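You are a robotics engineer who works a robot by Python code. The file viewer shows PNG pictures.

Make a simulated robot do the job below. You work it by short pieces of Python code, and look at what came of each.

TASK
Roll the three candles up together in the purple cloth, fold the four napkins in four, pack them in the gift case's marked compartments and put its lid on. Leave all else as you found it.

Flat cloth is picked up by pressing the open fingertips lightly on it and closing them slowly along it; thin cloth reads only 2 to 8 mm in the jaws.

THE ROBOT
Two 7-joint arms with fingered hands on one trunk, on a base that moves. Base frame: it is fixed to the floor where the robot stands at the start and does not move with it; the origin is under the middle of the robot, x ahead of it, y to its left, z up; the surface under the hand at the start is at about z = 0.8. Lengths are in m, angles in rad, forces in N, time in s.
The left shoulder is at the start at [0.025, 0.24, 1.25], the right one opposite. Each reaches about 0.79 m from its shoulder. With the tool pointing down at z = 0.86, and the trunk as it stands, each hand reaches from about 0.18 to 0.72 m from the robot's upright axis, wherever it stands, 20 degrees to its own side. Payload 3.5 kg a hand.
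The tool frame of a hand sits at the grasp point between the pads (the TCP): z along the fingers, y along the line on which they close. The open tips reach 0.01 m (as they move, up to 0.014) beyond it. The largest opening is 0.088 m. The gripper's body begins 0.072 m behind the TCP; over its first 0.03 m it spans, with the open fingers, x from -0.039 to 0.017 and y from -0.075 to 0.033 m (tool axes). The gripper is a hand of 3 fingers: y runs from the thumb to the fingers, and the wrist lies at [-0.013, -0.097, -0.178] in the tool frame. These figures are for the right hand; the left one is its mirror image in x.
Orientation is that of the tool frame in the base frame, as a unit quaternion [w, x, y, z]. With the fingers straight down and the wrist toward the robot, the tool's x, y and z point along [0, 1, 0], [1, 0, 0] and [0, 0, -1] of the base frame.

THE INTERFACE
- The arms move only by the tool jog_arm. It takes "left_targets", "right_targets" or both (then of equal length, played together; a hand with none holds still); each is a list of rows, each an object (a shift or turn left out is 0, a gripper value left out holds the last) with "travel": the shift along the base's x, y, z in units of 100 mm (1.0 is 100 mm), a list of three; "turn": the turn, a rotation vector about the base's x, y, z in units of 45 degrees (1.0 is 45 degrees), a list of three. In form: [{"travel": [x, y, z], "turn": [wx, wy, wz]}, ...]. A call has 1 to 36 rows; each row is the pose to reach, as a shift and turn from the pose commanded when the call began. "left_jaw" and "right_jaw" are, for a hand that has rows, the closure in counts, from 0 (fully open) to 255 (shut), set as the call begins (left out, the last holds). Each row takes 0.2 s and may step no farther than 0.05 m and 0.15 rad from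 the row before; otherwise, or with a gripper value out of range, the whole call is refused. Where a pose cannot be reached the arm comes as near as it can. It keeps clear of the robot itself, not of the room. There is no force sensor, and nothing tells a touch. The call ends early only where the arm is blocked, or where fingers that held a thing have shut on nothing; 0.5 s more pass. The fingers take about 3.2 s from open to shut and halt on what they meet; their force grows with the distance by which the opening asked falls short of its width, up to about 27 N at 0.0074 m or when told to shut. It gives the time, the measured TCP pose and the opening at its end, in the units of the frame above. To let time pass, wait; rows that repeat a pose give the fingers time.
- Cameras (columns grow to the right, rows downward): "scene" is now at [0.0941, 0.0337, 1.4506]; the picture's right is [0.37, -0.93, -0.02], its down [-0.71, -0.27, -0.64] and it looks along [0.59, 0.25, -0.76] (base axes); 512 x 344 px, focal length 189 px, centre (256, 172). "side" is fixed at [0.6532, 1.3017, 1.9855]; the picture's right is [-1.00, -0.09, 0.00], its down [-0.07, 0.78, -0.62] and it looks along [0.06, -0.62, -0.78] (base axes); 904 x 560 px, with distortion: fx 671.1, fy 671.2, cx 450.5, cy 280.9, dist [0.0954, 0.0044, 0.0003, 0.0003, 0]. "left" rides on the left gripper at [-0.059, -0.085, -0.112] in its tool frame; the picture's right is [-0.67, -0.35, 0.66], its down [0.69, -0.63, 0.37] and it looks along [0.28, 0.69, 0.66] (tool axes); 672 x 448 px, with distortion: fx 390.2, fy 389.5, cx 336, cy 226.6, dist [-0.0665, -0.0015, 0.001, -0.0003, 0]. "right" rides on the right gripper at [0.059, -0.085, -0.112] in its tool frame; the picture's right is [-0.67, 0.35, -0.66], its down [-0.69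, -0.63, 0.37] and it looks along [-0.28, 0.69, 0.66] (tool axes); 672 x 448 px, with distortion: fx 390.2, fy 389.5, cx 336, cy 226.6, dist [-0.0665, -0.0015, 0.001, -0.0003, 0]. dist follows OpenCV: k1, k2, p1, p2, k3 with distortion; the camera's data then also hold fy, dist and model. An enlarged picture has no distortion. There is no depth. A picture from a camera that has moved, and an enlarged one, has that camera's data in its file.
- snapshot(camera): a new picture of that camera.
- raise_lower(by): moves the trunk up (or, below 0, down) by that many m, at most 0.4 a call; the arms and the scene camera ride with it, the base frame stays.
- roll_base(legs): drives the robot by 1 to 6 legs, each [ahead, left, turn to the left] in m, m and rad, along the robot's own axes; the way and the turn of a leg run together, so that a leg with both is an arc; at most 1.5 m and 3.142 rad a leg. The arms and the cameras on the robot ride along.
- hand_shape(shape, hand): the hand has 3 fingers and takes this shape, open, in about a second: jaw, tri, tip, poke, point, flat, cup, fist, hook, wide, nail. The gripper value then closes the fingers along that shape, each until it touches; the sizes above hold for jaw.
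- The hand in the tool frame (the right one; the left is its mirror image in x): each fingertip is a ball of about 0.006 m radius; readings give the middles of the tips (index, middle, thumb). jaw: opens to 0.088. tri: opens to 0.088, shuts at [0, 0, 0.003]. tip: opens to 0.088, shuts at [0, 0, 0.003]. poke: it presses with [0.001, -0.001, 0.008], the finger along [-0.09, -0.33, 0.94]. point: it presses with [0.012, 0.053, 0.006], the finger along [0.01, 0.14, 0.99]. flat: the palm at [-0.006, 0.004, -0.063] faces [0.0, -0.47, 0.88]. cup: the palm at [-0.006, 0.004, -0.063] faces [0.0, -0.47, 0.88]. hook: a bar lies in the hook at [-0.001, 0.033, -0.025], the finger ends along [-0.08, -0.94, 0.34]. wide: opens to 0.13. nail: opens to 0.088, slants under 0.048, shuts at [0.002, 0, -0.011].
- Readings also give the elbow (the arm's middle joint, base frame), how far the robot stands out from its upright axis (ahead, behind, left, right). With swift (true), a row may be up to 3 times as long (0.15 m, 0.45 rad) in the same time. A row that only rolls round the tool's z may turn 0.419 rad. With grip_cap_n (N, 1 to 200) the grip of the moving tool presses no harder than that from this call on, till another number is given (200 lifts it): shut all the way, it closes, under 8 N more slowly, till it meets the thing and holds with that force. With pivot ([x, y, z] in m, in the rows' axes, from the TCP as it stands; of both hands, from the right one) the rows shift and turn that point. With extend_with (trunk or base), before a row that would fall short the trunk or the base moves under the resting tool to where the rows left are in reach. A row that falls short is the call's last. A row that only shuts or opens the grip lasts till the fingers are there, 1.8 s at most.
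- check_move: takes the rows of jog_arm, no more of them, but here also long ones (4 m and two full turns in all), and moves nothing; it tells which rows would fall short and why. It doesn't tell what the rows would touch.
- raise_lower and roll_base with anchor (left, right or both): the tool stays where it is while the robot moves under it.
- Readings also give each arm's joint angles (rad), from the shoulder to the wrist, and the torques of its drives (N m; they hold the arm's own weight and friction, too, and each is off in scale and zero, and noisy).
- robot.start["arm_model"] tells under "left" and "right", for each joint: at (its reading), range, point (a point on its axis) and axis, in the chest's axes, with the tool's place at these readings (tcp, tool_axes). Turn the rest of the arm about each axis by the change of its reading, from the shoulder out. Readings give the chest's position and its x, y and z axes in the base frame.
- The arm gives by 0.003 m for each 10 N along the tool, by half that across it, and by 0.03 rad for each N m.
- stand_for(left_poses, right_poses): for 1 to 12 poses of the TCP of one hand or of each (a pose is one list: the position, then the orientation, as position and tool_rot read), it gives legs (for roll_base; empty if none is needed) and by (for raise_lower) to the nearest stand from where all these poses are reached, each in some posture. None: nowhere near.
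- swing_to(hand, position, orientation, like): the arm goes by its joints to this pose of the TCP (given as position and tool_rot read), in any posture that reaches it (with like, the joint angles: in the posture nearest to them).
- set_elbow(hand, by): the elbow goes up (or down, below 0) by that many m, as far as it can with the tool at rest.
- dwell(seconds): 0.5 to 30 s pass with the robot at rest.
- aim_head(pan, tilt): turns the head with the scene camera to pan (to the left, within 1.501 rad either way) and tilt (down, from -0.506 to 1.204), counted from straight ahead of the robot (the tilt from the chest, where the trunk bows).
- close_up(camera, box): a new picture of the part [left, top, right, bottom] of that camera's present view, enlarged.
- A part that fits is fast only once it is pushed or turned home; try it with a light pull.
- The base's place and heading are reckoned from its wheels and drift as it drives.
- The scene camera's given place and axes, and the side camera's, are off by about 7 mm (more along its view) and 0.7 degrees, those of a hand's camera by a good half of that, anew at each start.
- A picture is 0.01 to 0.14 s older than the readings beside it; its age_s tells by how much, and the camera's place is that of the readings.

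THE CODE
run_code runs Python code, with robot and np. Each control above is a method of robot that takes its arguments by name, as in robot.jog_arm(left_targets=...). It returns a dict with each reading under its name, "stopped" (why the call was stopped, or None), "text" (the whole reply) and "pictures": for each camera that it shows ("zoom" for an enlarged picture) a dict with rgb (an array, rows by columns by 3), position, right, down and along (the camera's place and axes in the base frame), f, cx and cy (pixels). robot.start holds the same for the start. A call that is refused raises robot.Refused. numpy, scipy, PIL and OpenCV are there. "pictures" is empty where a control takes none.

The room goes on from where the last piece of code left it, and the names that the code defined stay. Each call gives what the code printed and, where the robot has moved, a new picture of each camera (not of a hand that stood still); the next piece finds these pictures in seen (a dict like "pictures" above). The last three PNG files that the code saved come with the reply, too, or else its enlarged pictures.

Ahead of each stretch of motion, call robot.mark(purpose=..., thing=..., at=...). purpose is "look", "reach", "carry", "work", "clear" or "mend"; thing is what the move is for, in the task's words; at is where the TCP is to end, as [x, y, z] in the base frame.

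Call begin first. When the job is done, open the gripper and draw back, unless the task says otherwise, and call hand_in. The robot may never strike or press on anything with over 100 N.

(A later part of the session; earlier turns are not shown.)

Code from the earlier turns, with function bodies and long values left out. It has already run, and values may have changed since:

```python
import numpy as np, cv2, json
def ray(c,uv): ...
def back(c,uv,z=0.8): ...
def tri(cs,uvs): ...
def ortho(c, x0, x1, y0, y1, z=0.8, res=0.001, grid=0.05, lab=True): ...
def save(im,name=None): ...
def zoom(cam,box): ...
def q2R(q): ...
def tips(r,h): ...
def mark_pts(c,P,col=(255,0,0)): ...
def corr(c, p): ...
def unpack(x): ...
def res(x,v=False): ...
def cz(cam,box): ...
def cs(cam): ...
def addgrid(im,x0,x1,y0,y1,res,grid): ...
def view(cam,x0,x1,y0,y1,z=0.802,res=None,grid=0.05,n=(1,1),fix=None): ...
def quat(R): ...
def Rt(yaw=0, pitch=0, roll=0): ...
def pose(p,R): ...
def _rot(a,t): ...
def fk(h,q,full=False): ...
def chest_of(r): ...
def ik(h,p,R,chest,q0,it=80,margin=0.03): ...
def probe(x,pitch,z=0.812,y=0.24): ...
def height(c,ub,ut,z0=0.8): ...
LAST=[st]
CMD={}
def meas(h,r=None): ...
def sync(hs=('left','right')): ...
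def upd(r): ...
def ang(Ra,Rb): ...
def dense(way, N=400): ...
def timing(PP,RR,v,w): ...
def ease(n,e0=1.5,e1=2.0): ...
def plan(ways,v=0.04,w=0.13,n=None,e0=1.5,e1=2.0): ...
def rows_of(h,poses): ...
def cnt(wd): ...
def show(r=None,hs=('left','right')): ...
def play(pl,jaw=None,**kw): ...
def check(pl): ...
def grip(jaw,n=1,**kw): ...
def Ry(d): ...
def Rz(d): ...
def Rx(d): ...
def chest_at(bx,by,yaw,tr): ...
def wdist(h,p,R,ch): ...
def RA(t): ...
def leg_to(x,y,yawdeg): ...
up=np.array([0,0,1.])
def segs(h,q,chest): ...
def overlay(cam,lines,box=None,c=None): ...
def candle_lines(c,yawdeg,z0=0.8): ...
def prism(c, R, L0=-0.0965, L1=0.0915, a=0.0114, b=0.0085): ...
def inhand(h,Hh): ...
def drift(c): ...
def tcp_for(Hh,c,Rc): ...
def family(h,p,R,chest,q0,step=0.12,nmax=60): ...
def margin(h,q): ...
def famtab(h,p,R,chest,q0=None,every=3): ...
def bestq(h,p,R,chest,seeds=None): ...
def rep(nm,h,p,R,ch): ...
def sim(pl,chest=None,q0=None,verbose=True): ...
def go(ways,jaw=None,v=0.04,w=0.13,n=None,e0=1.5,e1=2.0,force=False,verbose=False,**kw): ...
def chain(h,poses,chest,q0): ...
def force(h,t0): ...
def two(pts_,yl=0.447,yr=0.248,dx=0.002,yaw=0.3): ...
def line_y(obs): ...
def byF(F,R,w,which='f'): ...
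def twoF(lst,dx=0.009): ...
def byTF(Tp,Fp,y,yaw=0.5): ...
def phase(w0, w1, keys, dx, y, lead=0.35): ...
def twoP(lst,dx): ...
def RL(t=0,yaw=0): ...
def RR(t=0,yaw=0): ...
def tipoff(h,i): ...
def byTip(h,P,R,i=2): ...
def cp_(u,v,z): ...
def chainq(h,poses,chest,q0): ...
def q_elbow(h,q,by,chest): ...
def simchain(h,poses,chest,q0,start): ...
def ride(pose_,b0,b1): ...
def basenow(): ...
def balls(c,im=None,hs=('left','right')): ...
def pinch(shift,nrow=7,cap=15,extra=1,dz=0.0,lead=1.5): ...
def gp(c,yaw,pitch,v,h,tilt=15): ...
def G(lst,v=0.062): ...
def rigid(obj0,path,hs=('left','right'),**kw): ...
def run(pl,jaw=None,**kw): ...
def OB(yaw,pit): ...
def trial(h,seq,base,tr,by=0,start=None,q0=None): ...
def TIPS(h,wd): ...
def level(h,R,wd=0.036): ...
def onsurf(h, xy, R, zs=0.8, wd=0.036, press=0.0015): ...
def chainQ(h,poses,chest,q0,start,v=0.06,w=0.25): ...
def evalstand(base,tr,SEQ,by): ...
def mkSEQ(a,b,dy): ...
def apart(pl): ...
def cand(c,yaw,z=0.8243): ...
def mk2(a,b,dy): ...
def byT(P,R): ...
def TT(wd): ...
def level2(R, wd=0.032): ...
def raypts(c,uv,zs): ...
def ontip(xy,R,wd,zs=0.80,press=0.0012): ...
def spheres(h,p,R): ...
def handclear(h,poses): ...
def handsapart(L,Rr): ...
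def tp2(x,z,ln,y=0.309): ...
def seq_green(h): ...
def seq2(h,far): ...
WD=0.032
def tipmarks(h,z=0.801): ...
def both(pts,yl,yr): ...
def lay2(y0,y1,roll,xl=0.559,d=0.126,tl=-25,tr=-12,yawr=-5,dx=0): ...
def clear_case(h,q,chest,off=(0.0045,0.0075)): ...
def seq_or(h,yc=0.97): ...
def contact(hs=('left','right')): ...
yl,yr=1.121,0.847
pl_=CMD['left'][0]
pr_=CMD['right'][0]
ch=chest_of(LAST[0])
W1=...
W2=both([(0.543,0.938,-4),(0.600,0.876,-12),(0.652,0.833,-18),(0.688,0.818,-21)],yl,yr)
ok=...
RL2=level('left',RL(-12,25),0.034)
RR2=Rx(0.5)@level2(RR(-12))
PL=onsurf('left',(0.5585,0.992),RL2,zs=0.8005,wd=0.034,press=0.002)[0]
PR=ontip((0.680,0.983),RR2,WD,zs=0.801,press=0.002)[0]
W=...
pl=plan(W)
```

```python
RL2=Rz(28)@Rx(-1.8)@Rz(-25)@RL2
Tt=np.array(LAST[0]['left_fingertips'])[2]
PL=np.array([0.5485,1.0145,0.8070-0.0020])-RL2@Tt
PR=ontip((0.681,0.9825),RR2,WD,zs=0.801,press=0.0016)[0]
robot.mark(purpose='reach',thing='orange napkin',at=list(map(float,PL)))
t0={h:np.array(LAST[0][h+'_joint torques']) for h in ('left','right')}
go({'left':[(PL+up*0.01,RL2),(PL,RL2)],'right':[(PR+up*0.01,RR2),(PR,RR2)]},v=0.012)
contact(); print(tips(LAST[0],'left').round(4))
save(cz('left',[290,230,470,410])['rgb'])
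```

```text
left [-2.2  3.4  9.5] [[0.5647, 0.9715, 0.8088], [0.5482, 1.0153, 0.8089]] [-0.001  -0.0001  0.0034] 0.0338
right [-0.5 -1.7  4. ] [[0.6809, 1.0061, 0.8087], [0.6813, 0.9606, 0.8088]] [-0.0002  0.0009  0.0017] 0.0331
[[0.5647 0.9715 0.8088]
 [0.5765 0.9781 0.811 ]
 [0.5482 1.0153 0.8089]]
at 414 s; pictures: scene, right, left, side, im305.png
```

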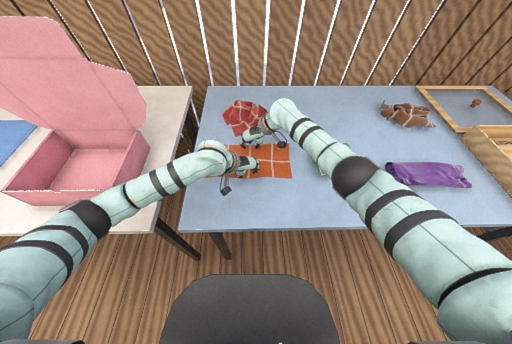

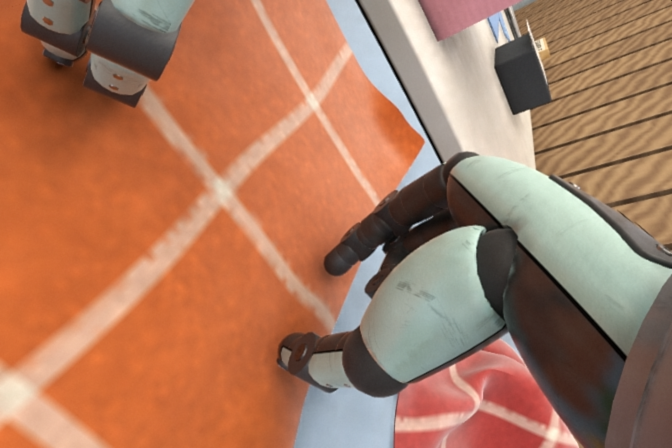

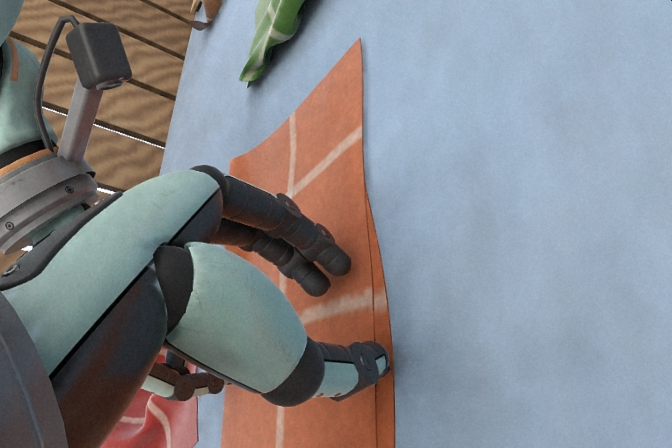

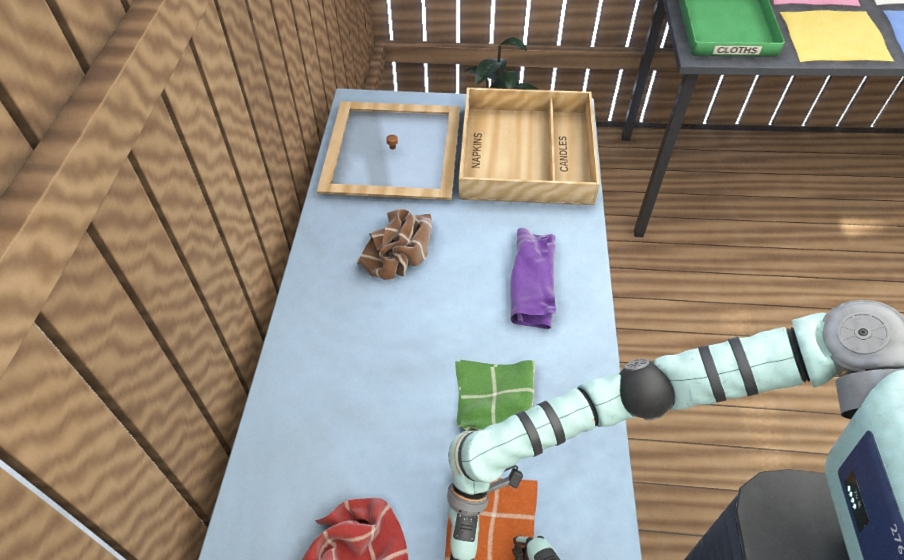

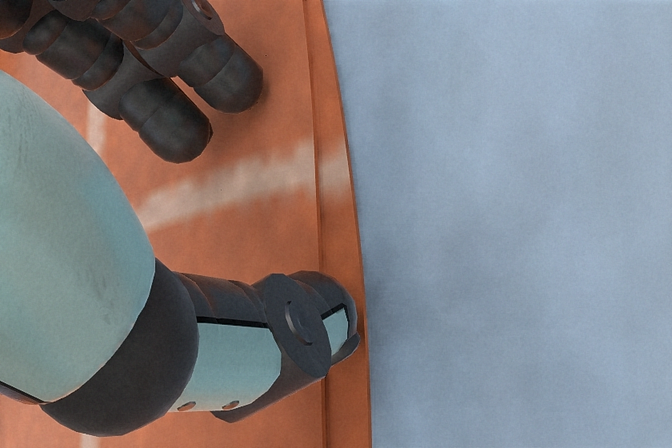

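```python
print(Tt,LAST[0]['left_fingertips'])
RL2=Rz(28)@Rx(-1.0)@Rz(-28)@RL2
PL=CMD['left'][0]+up*0.0005
play({'left':[(PL,RL2)]}); contact(['left']); print(LAST[0]['left_fingertips'])
d=RL2[:,1].copy(); d[2]=0; d/=np.linalg.norm(d)
pinch({'left':d*0.017,'right':np.zeros(3)},nrow=6,extra=1)
for h in t0: print(LAST[0][h+'_fingertips'])
save(view('scene',0.48,0.76,0.78,1.19,z=0.802,grid=0.02))
save(cz('left',[270,200,470,410])['rgb'])
```

```text
[ 0.0003 -0.023   0.0016] [[-0.0048, 0.023, 0.0026], [0.0089, 0.0227, 0.0032], [0.0014, -0.0234, 0.0013]]
left [-0.2  1.   8.5] [[0.5652, 0.9711, 0.8094], [0.5487, 1.015, 0.8088]] [-0.0005 -0.0004  0.0032] 0.0353
[[-0.0048, 0.023, 0.0026], [0.0089, 0.0227, 0.0032], [0.0014, -0.0234, 0.0013]]
[[-0.0049, 0.0034, 0.0048], [0.0103, 0.0019, 0.0044], [0.0019, -0.015, 0.0029]]
[[0.0009, 0.0036, 0.0032], [-0.0059, -0.0026, -0.0404], [-0.0013, -0.0096, 0.0033]]
at 417 s; pictures: scene, right, left, side, im306.png, im307.png
```

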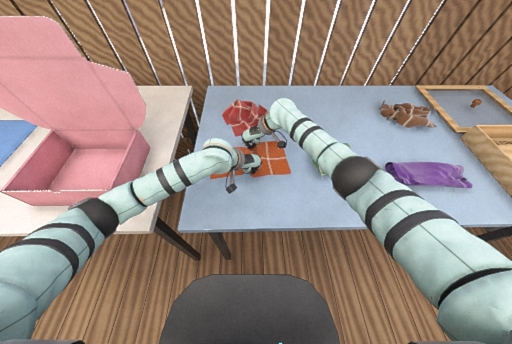

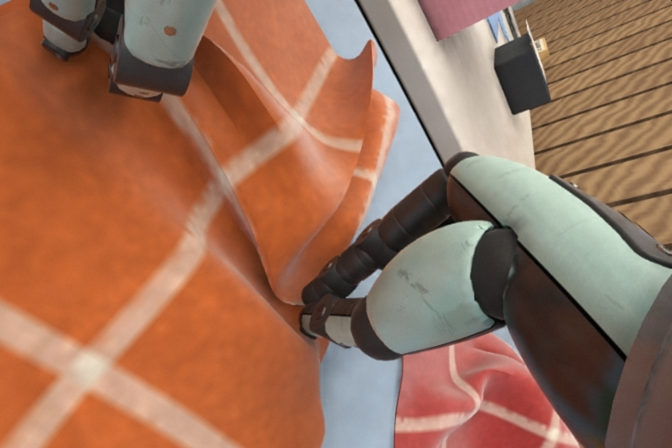

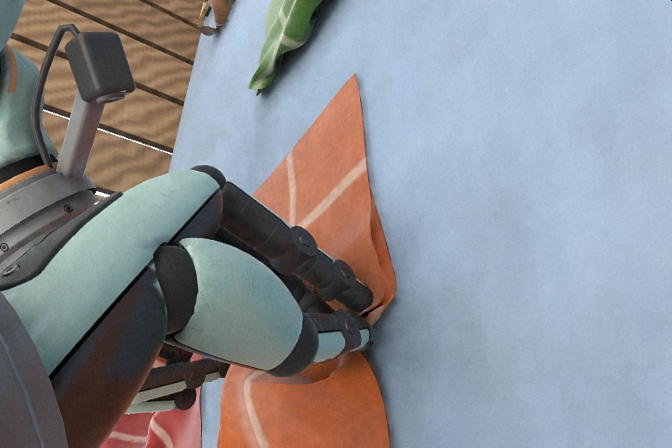

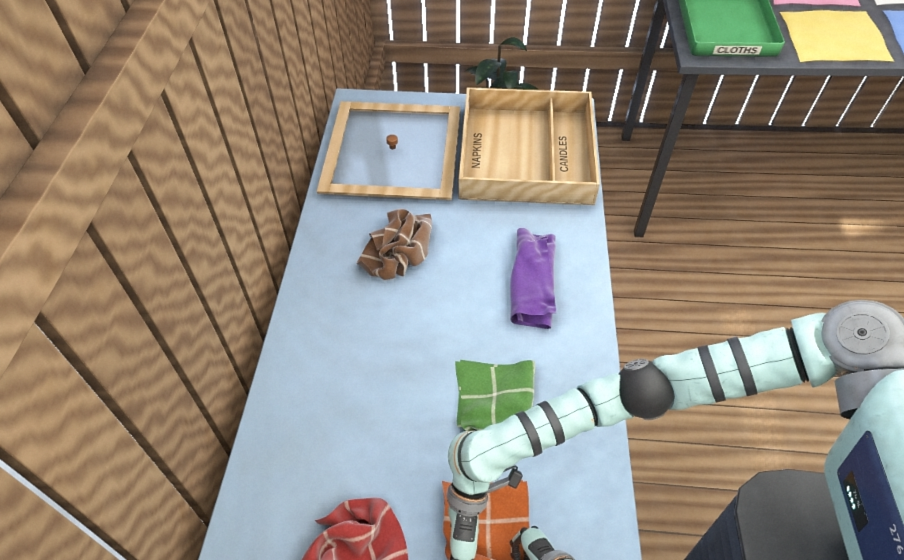

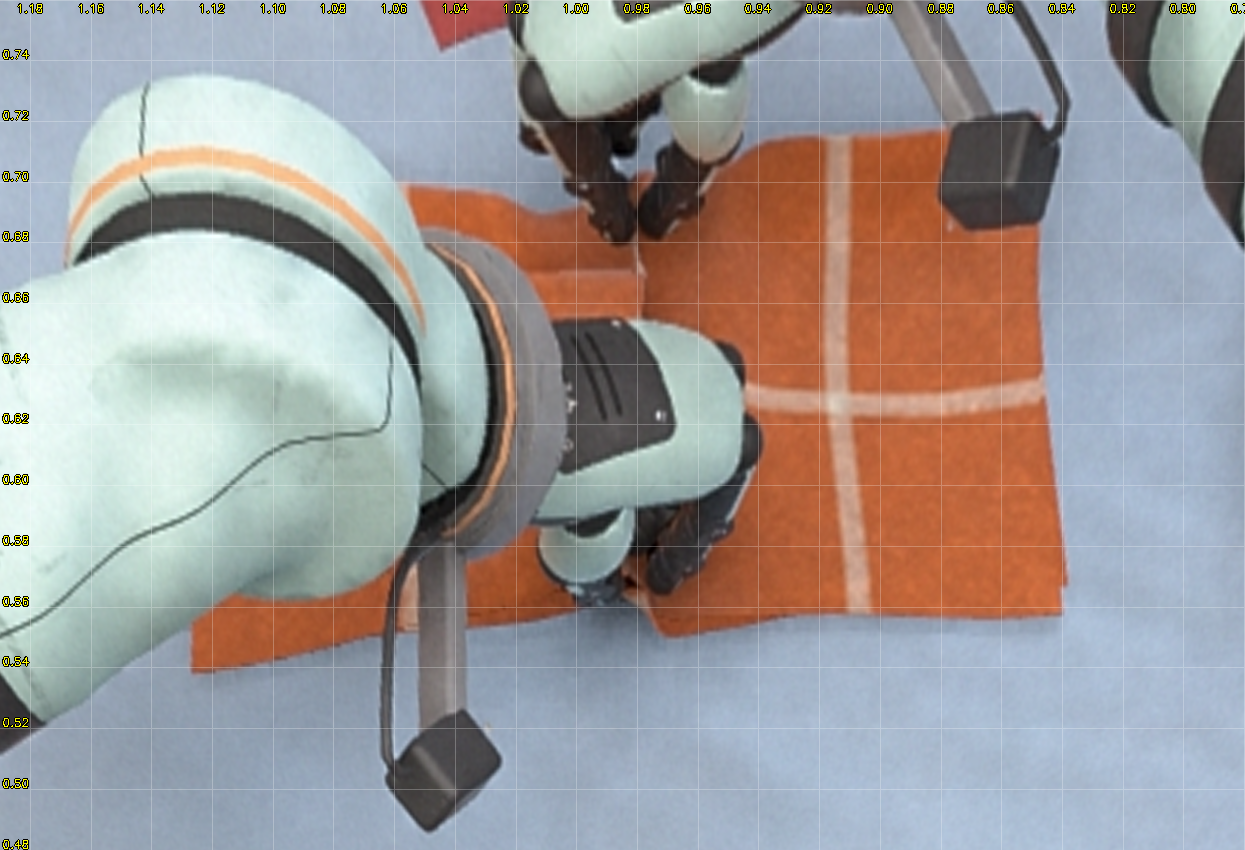

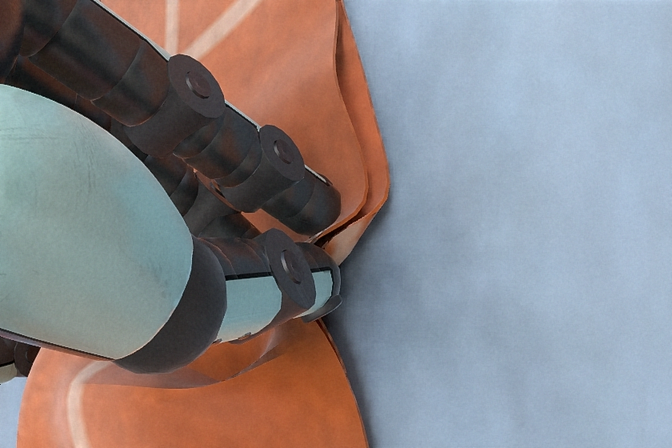

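```python
robot.mark(purpose='work',thing='orange napkin',at=[0.562,0.980,0.86])
play({h:[(CMD[h][0]+up*0.0025,CMD[h][1])]*2 for h in ('left','right')})
for h in t0: print(LAST[0][h+'_fingertips'])
go({'left':[((0.562,0.979,0.86),RL(-15,16))],'right':[((0.682,0.982,0.86),RR(-12,0))]},v=0.02)
for h in t0: print(LAST[0][h+'_fingertips'])
save(cz('scene',[190,110,320,210])['rgb'])
```

```text
[[-0.0052, 0.0025, 0.0025], [0.0109, 0.0001, 0.0041], [0.0033, -0.0086, 0.0029]]
[[0.0017, 0.0012, 0.0024], [-0.0071, -0.0018, -0.0499], [-0.0014, -0.0072, 0.0032]]
[[-0.0052, 0.0025, 0.0025], [0.0087, -0.0014, 0.0024], [0.0022, -0.0054, 0.003]]
[[0.0023, -0.0025, 0.0014], [-0.0075, -0.0023, -0.046], [-0.0061, -0.0009, 0.0005]]
at 420 s; pictures: scene, right, left, side, im308.png
```

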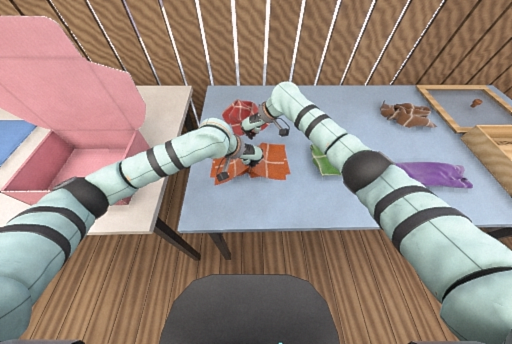

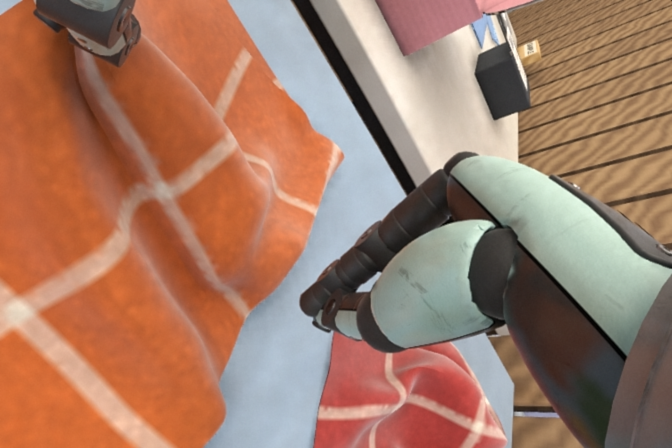

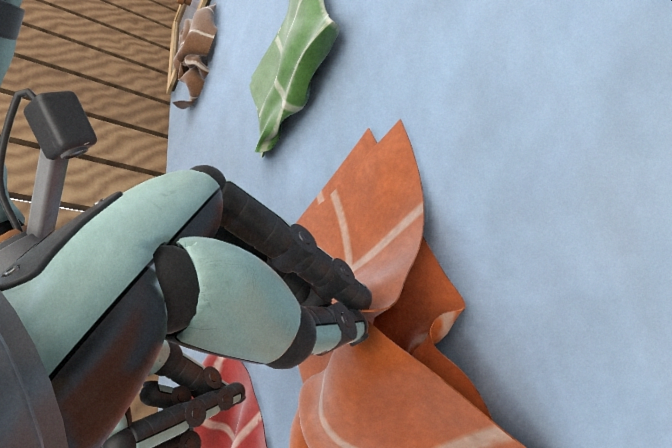

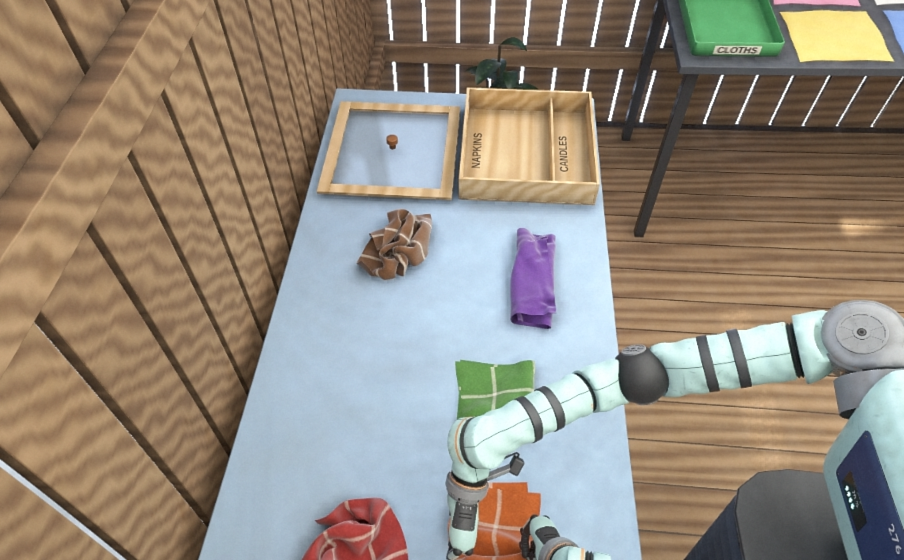

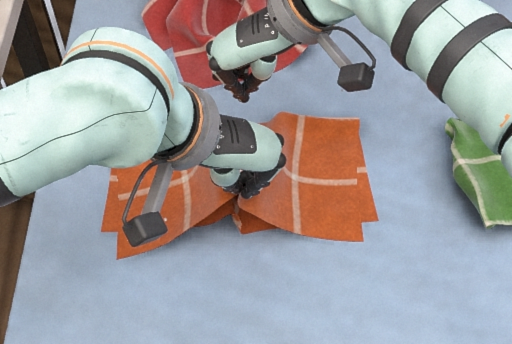

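```python
cL=cz('left',[340,200,540,440]); save(cL['rgb'])
cS=cz('scene',[225,145,285,195]); save(cS['rgb'])
save(view('right',0.52,0.76,0.84,1.14,z=0.803,grid=0.02))
```

```text
at 420 s; pictures: im309.png, im310.png, im311.png
```

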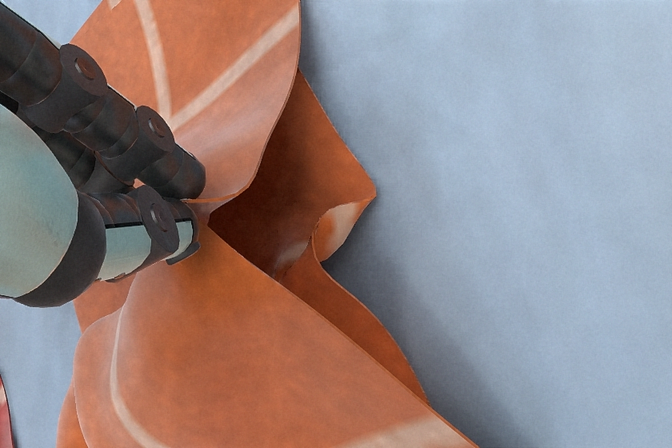

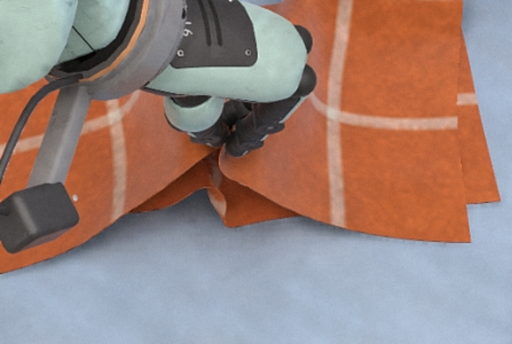

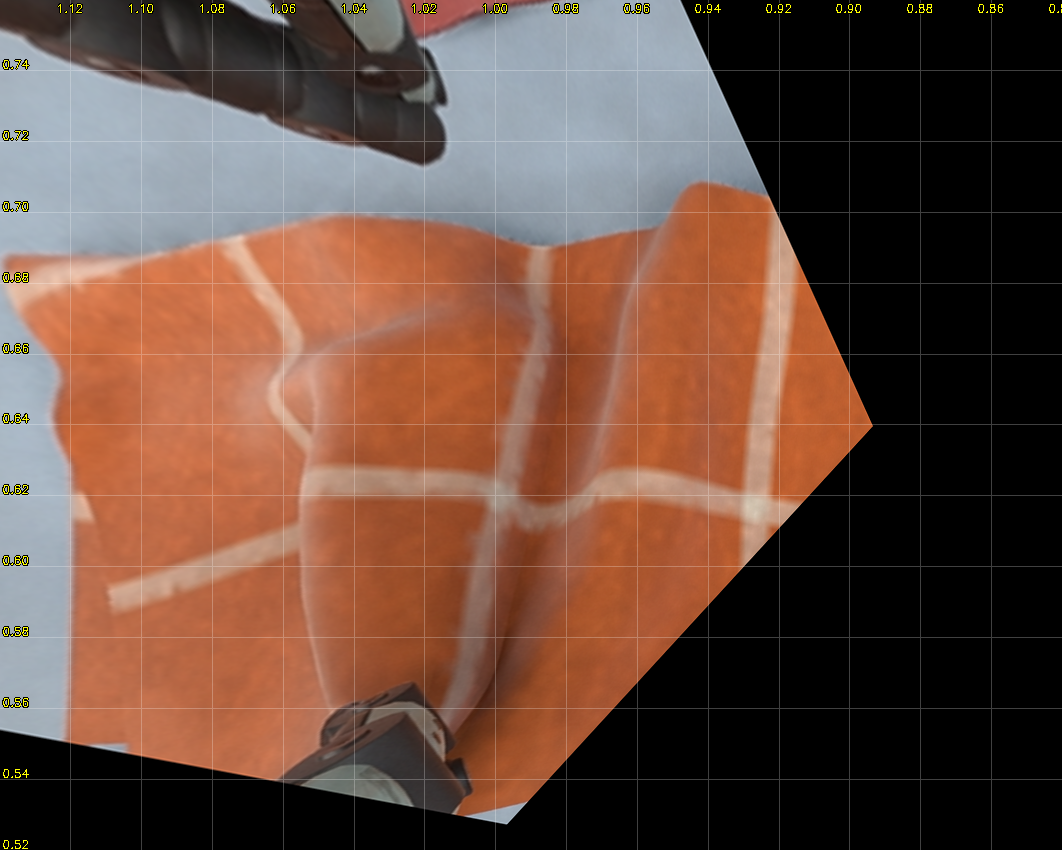

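```python
print(tri([cL,cS],[(321,222),(208,189)]))
print(tri([cL,cS],[(377,196),(226,227)]))
print(back(cL,(377,196),0.801),back(cL,(421,395),0.801),back(cS,(130,213),0.801))
print(tips(LAST[0],'left'))
save(view('scene',0.48,0.76,0.78,1.19,z=0.802,grid=0.02))
```

```text
(array([0.5526, 0.9893, 0.8245]), [0.002368412352440352, 0.0023684123524402843])
(array([0.55  , 0.9811, 0.7983]), [0.00017606749924692328, 0.00017606749924671213])
[[0.5481 0.9821 0.801 ]] [[0.5575 1.0264 0.801 ]] [[0.5566 1.0295 0.801 ]]
[[0.5581 0.9762 0.8564]
 [0.5699 0.9837 0.86  ]
 [0.5629 0.9858 0.8578]]
at 420 s; pictures: im312.png
```

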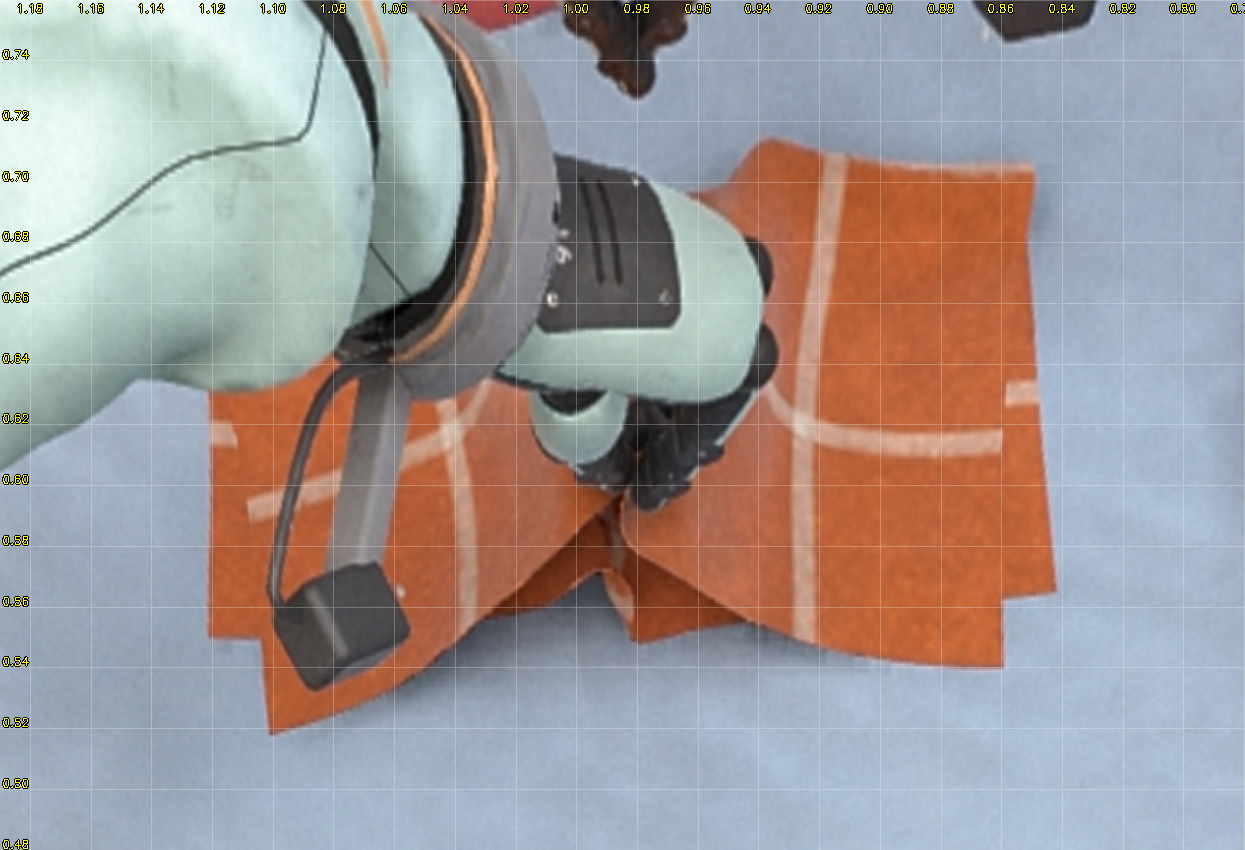

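```python
robot.mark(purpose='mend',thing='orange napkin',at=[0.572,0.992,0.812])
upd(robot.hand_shape(shape='jaw',hand='right'))
RL2=level('left',RL(-10,8),0.04); RR2=level('right',RR(-8,0),0.042)
PR=onsurf('right',(0.678,0.986),RR2,zs=0.801,wd=0.042,press=0.0015)[0]
go({'left':[((0.561,0.989,0.830),RL2)],'right':[(PR+up*0.04,RR2)]},jaw={'right':0.042},n=6)
grip({'left':0.040},n=4)
show(); print(tips(LAST[0],'left').round(4)); print(tips(LAST[0],'right').round(4))
cL=cz('left',[270,180,540,440]); save(cL['rgb'])
save(view('scene',0.48,0.76,0.78,1.19,z=0.802,grid=0.02))
T=tips(LAST[0],'right'); save(overlay('right',[np.r_[t[:2],0.803] for t in T]))
```

```text
left p [0.5616 0.9892 0.8298] err mm [ 0.6  0.2 -0.2] ang 0.2 w 0.0396 elb [0.358, 1.318, 0.999] q [0.944, 0.579, -0.906, 1.614, 1.433, -1.159, -0.178]
right p [0.6801 0.9866 0.8497] err mm [ 0.2  0.3 -0.6] ang 0.4 w 0.0421 elb [0.404, 0.764, 1.052] q [1.258, 0.194, -0.63, 0.661, 1.724, -1.356, -0.848]
t 424.6 base [0.0619, 0.977, -0.002] chest [0.0718, 0.9775, 1.1613] [0.9916, -0.0073, -0.1288] trunk [-0.238, 0.216]
[[0.5607 0.9625 0.8271]
 [0.5745 0.9644 0.8288]
 [0.5588 1.0157 0.8273]]
[[0.6752 1.0141 0.8459]
 [0.6894 1.0143 0.8492]
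 [0.6798 0.9582 0.8476]]
at 425 s; pictures: scene, right, left, side, im313.png, im314.png, im315.png
```

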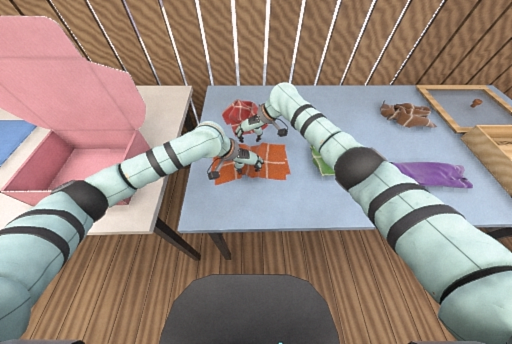

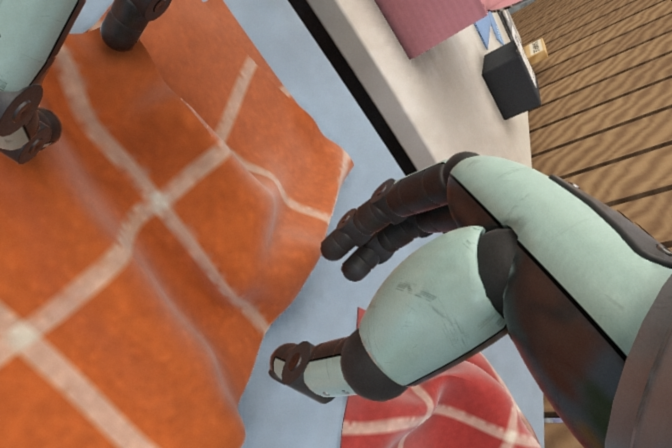

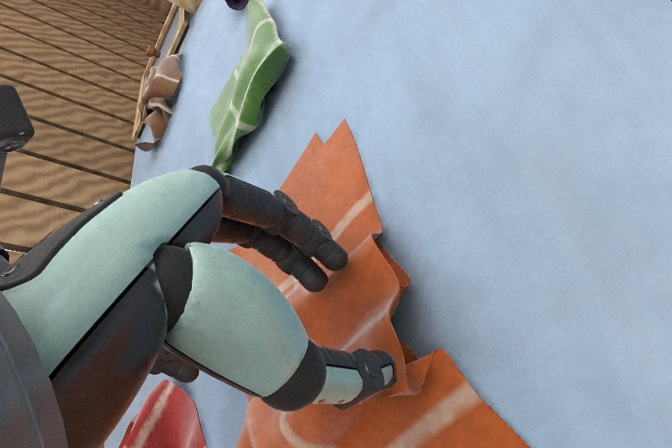

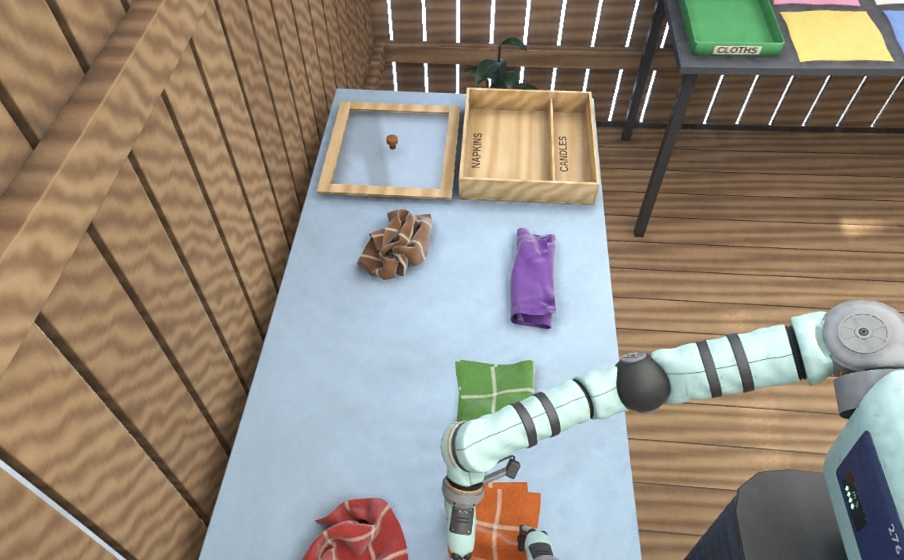

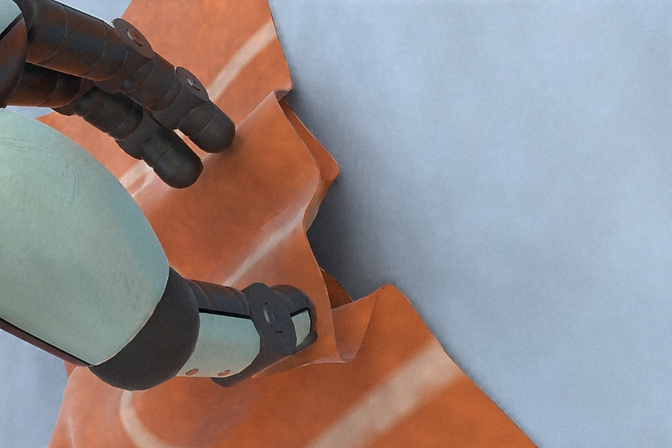

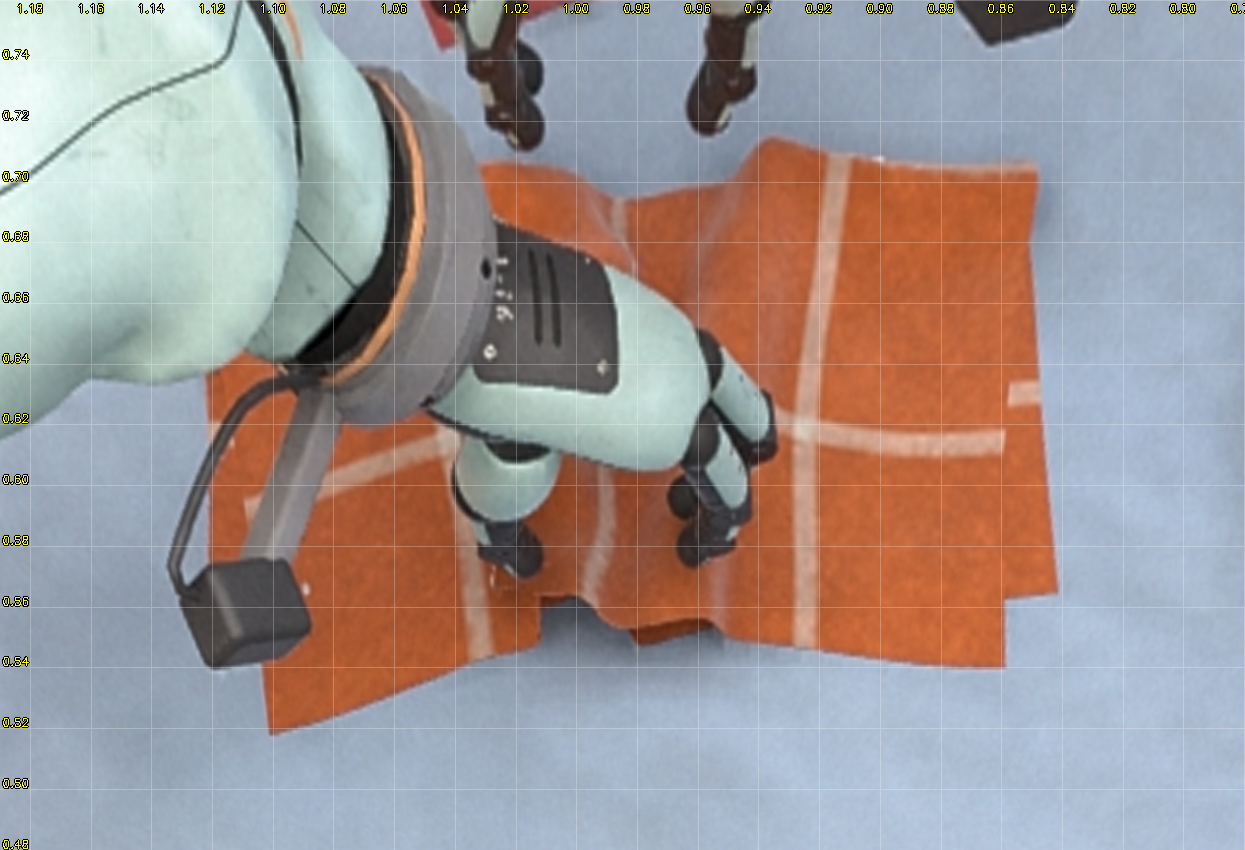

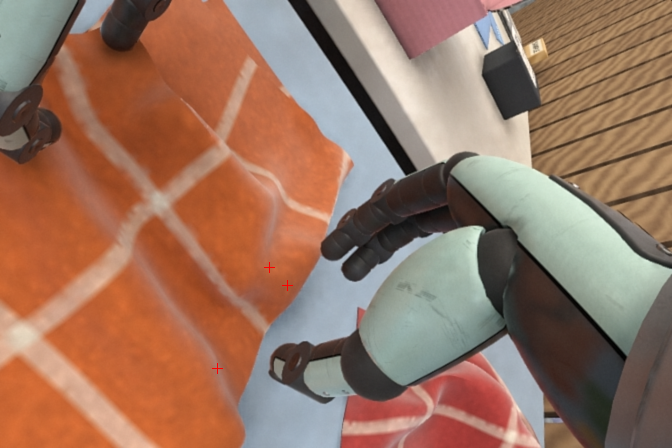

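```python
PL=onsurf('left',(0.572,0.988),RL2,zs=0.802,wd=0.04,press=0.001)[0]
PR=onsurf('right',(0.675,0.986),RR2,zs=0.801,wd=0.042,press=0.0016)[0]
t0={h:np.array(LAST[0][h+'_joint torques']) for h in ('left','right')}
W={'left':[(PL+up*0.016,RL2),(PL,RL2)],'right':[(PR+up*0.012,RR2),(PR,RR2)]}
pl=plan(W,v=0.012); print(handsapart(pl['left'],pl['right']).min()); run(pl)
contact()
def pinch2(shift,wd=0.0007,nrow=7,extra=2,lead=1.5,dz=0.0,cap=15):
    pl={}
    for h,s in shift.items():
        p,R=CMD[h]; pl[h]=[(p+np.array(s)*min(1,(i+1+lead)/nrow)+up*dz*max(0,i+1-nrow)/max(extra,1),R) for i in range(nrow+extra)]
    r=play(pl,{h:wd for h in shift},grip_cap_n=cap)
    for h in shift: print(h,LAST[0][h+'_grip_width'],LAST[0][h+'_fingertips'])
    return r
pinch2({'left':np.zeros(3),'right':np.zeros(3)},nrow=8,extra=2,dz=0.0015)
save(cz('left',[270,180,540,440])['rgb']); save(cz('right',[180,180,460,440])['rgb'])
```

```text
0.046
left OK rows 6 worst 0.0002 q [ 0.94  0.54 -0.91  1.51  1.45 -1.12 -0.28] elbow [0.36  1.306 0.993] arm to case/table [0.11  0.188] limit 4 0.92 step 0.03
right OK rows 6 worst 0.0002 q [ 1.27  0.11 -0.61  0.45  1.72 -1.27 -1.03] elbow [0.403 0.788 1.05 ] arm to case/table [0.453 0.187] limit 4 0.41 step 0.05
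arms apart 0.1
left [-0.4  1.5  2.1] [[0.5731, 0.9617, 0.8095], [0.5712, 1.0149, 0.8097]] [0.0002 0.0004 0.0003] 0.04
right [ 0.7 -0.1  2.6] [[0.6724, 1.0147, 0.8075], [0.6769, 0.9588, 0.8092]] [0.0004 0.0009 0.0011] 0.0421
left 0.0 [[-0.0055, 0.003, 0.0044], [0.0092, 0.0043, 0.0043], [0.0012, -0.0094, 0.0033]]
right 0.0 [[0.005, -0.0004, 0.0039], [-0.0087, 0.0019, 0.004], [-0.0008, -0.0111, 0.0026]]
at 430 s; pictures: scene, right, left, side, im316.png, im317.png
```

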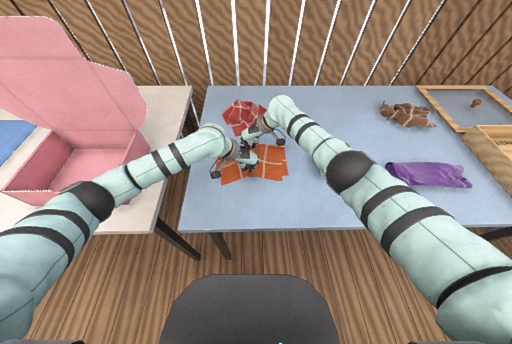

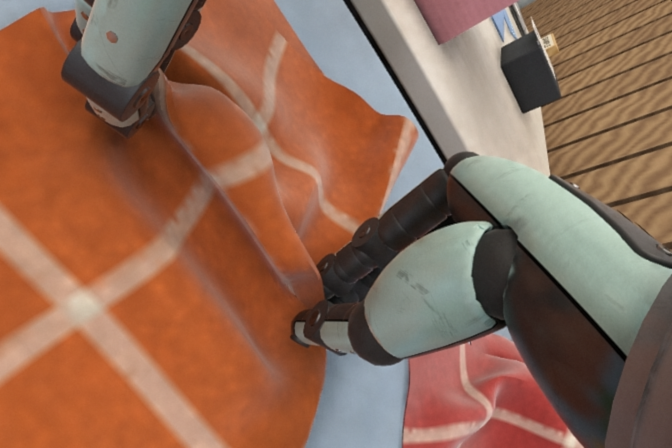

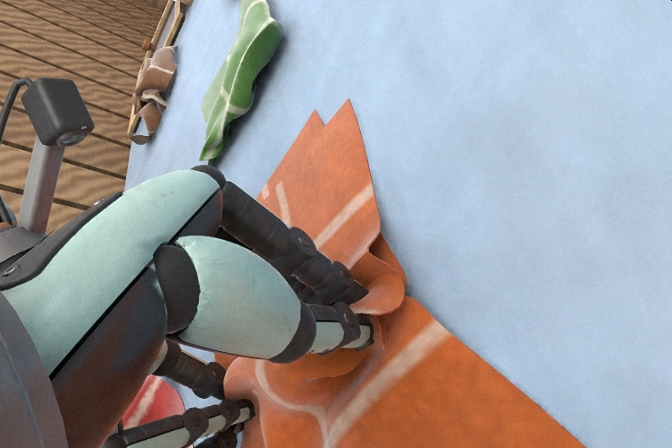

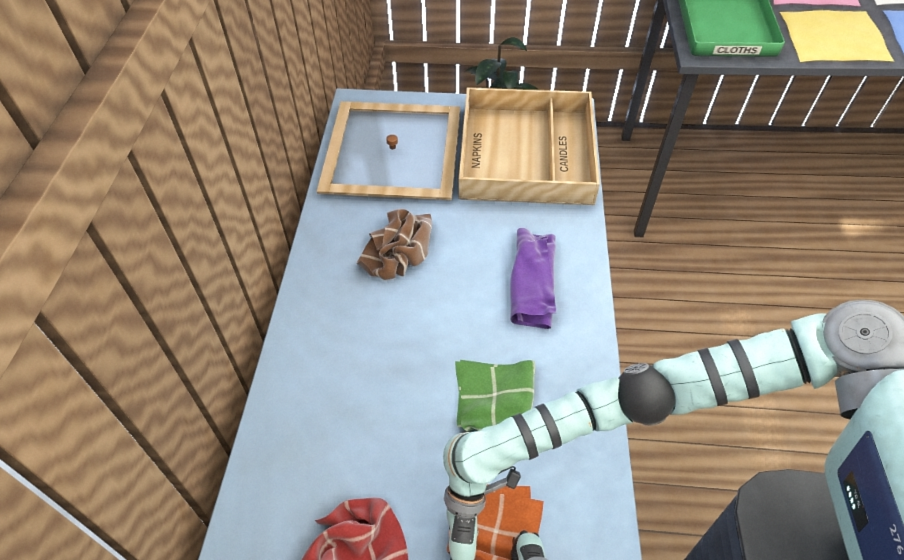

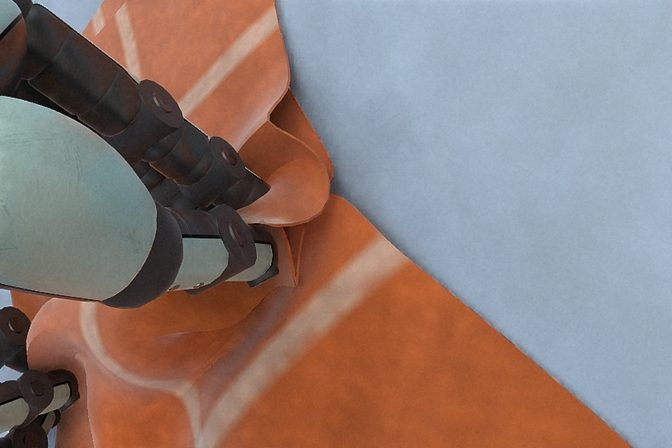

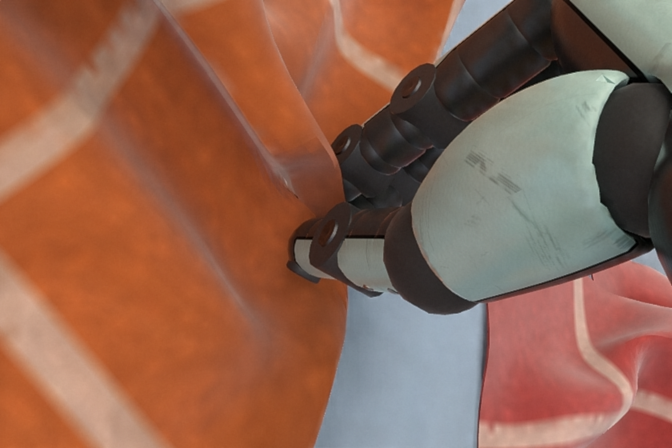

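```python
robot.mark(purpose='work',thing='orange napkin',at=[0.570,0.988,0.86])
go({'left':[((0.571,0.988,0.86),RL(-14,6))],'right':[((0.677,0.987,0.86),RR(-10,0))]},v=0.02)
for h in t0: print(LAST[0][h+'_grip_width'],LAST[0][h+'_fingertips'])
save(cz('scene',[190,110,320,210])['rgb'])
```

```text
0.0 [[-0.0055, 0.003, 0.0044], [0.0092, 0.0043, 0.0043], [0.0012, -0.0094, 0.0033]]
0.0 [[0.005, -0.0004, 0.0039], [-0.008, 0.0025, 0.004], [-0.0008, -0.0111, 0.0026]]
at 432 s; pictures: scene, right, left, side, im318.png
```

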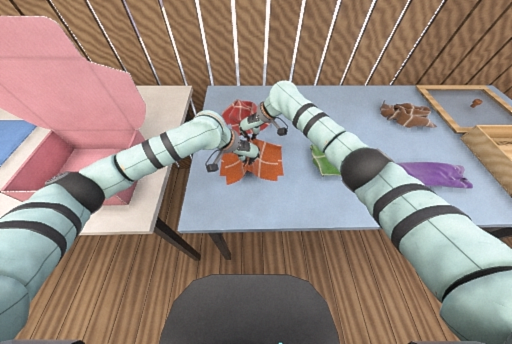

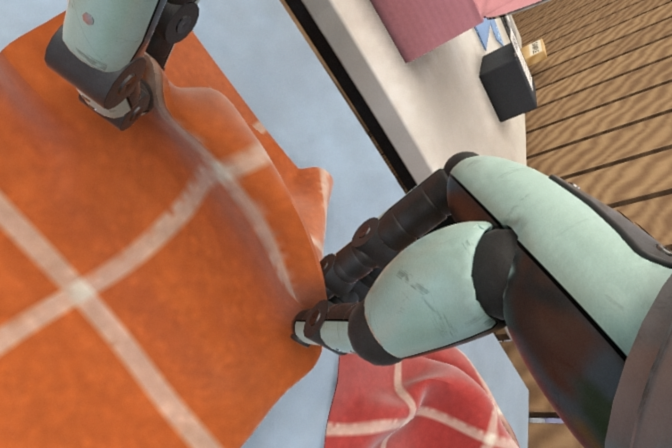

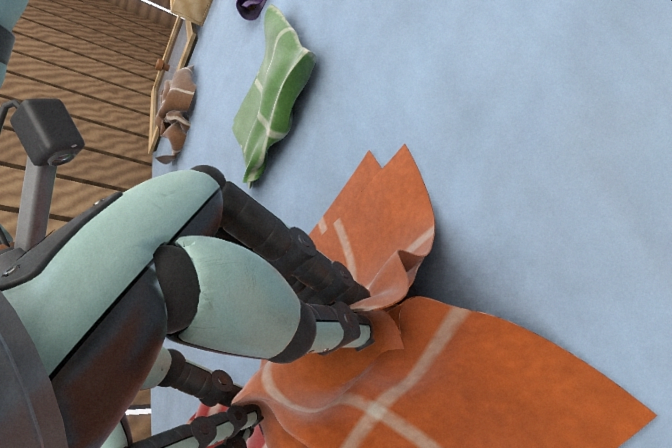

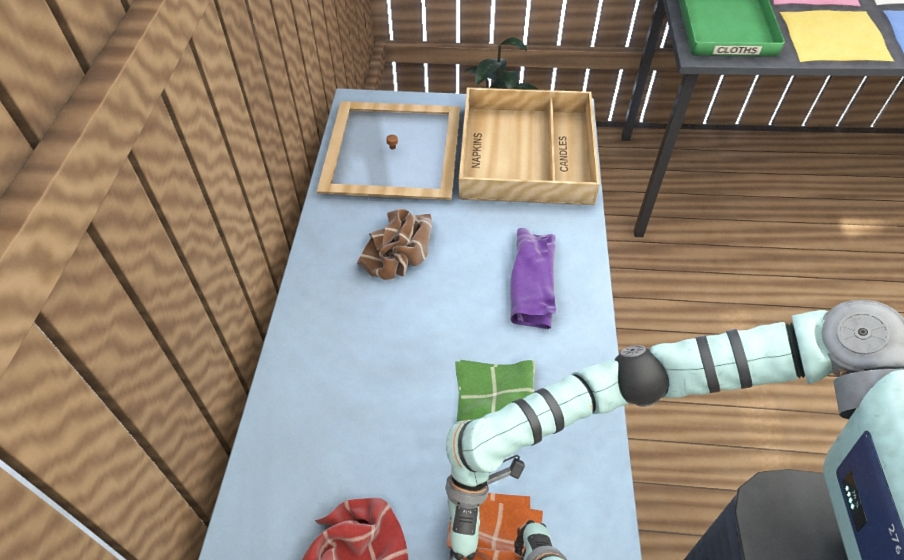

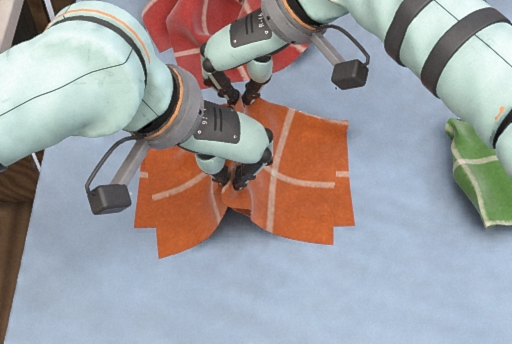

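```python
robot.mark(purpose='work',thing='orange napkin',at=[0.570,0.98,0.966])
go({'left':[((0.565,0.975,0.966),RL(-20,3))],'right':[((0.674,0.975,0.966),RR(-12,-3))]},v=0.035)
save(cz('scene',[190,100,320,210])['rgb'])
show()
```

```text
left p [0.5655 0.9749 0.9662] err mm [ 0.5 -0.1  0.2] ang 0.2 w 0.0 elb [0.392, 1.322, 1.067] q [1.168, 0.661, -0.852, 1.82, 1.529, -1.349, -0.003]
right p [0.6731 0.9753 0.9659] err mm [-0.9  0.3 -0.1] ang 0.1 w 0.0 elb [0.414, 0.712, 1.082] q [1.311, 0.394, -0.675, 1.089, 1.763, -1.494, -0.436]
t 433.4 base [0.0619, 0.977, -0.002] chest [0.0719, 0.9773, 1.1613] [0.9916, -0.0073, -0.1289] trunk [-0.238, 0.216]
at 433 s; pictures: scene, right, left, side, im319.png
```

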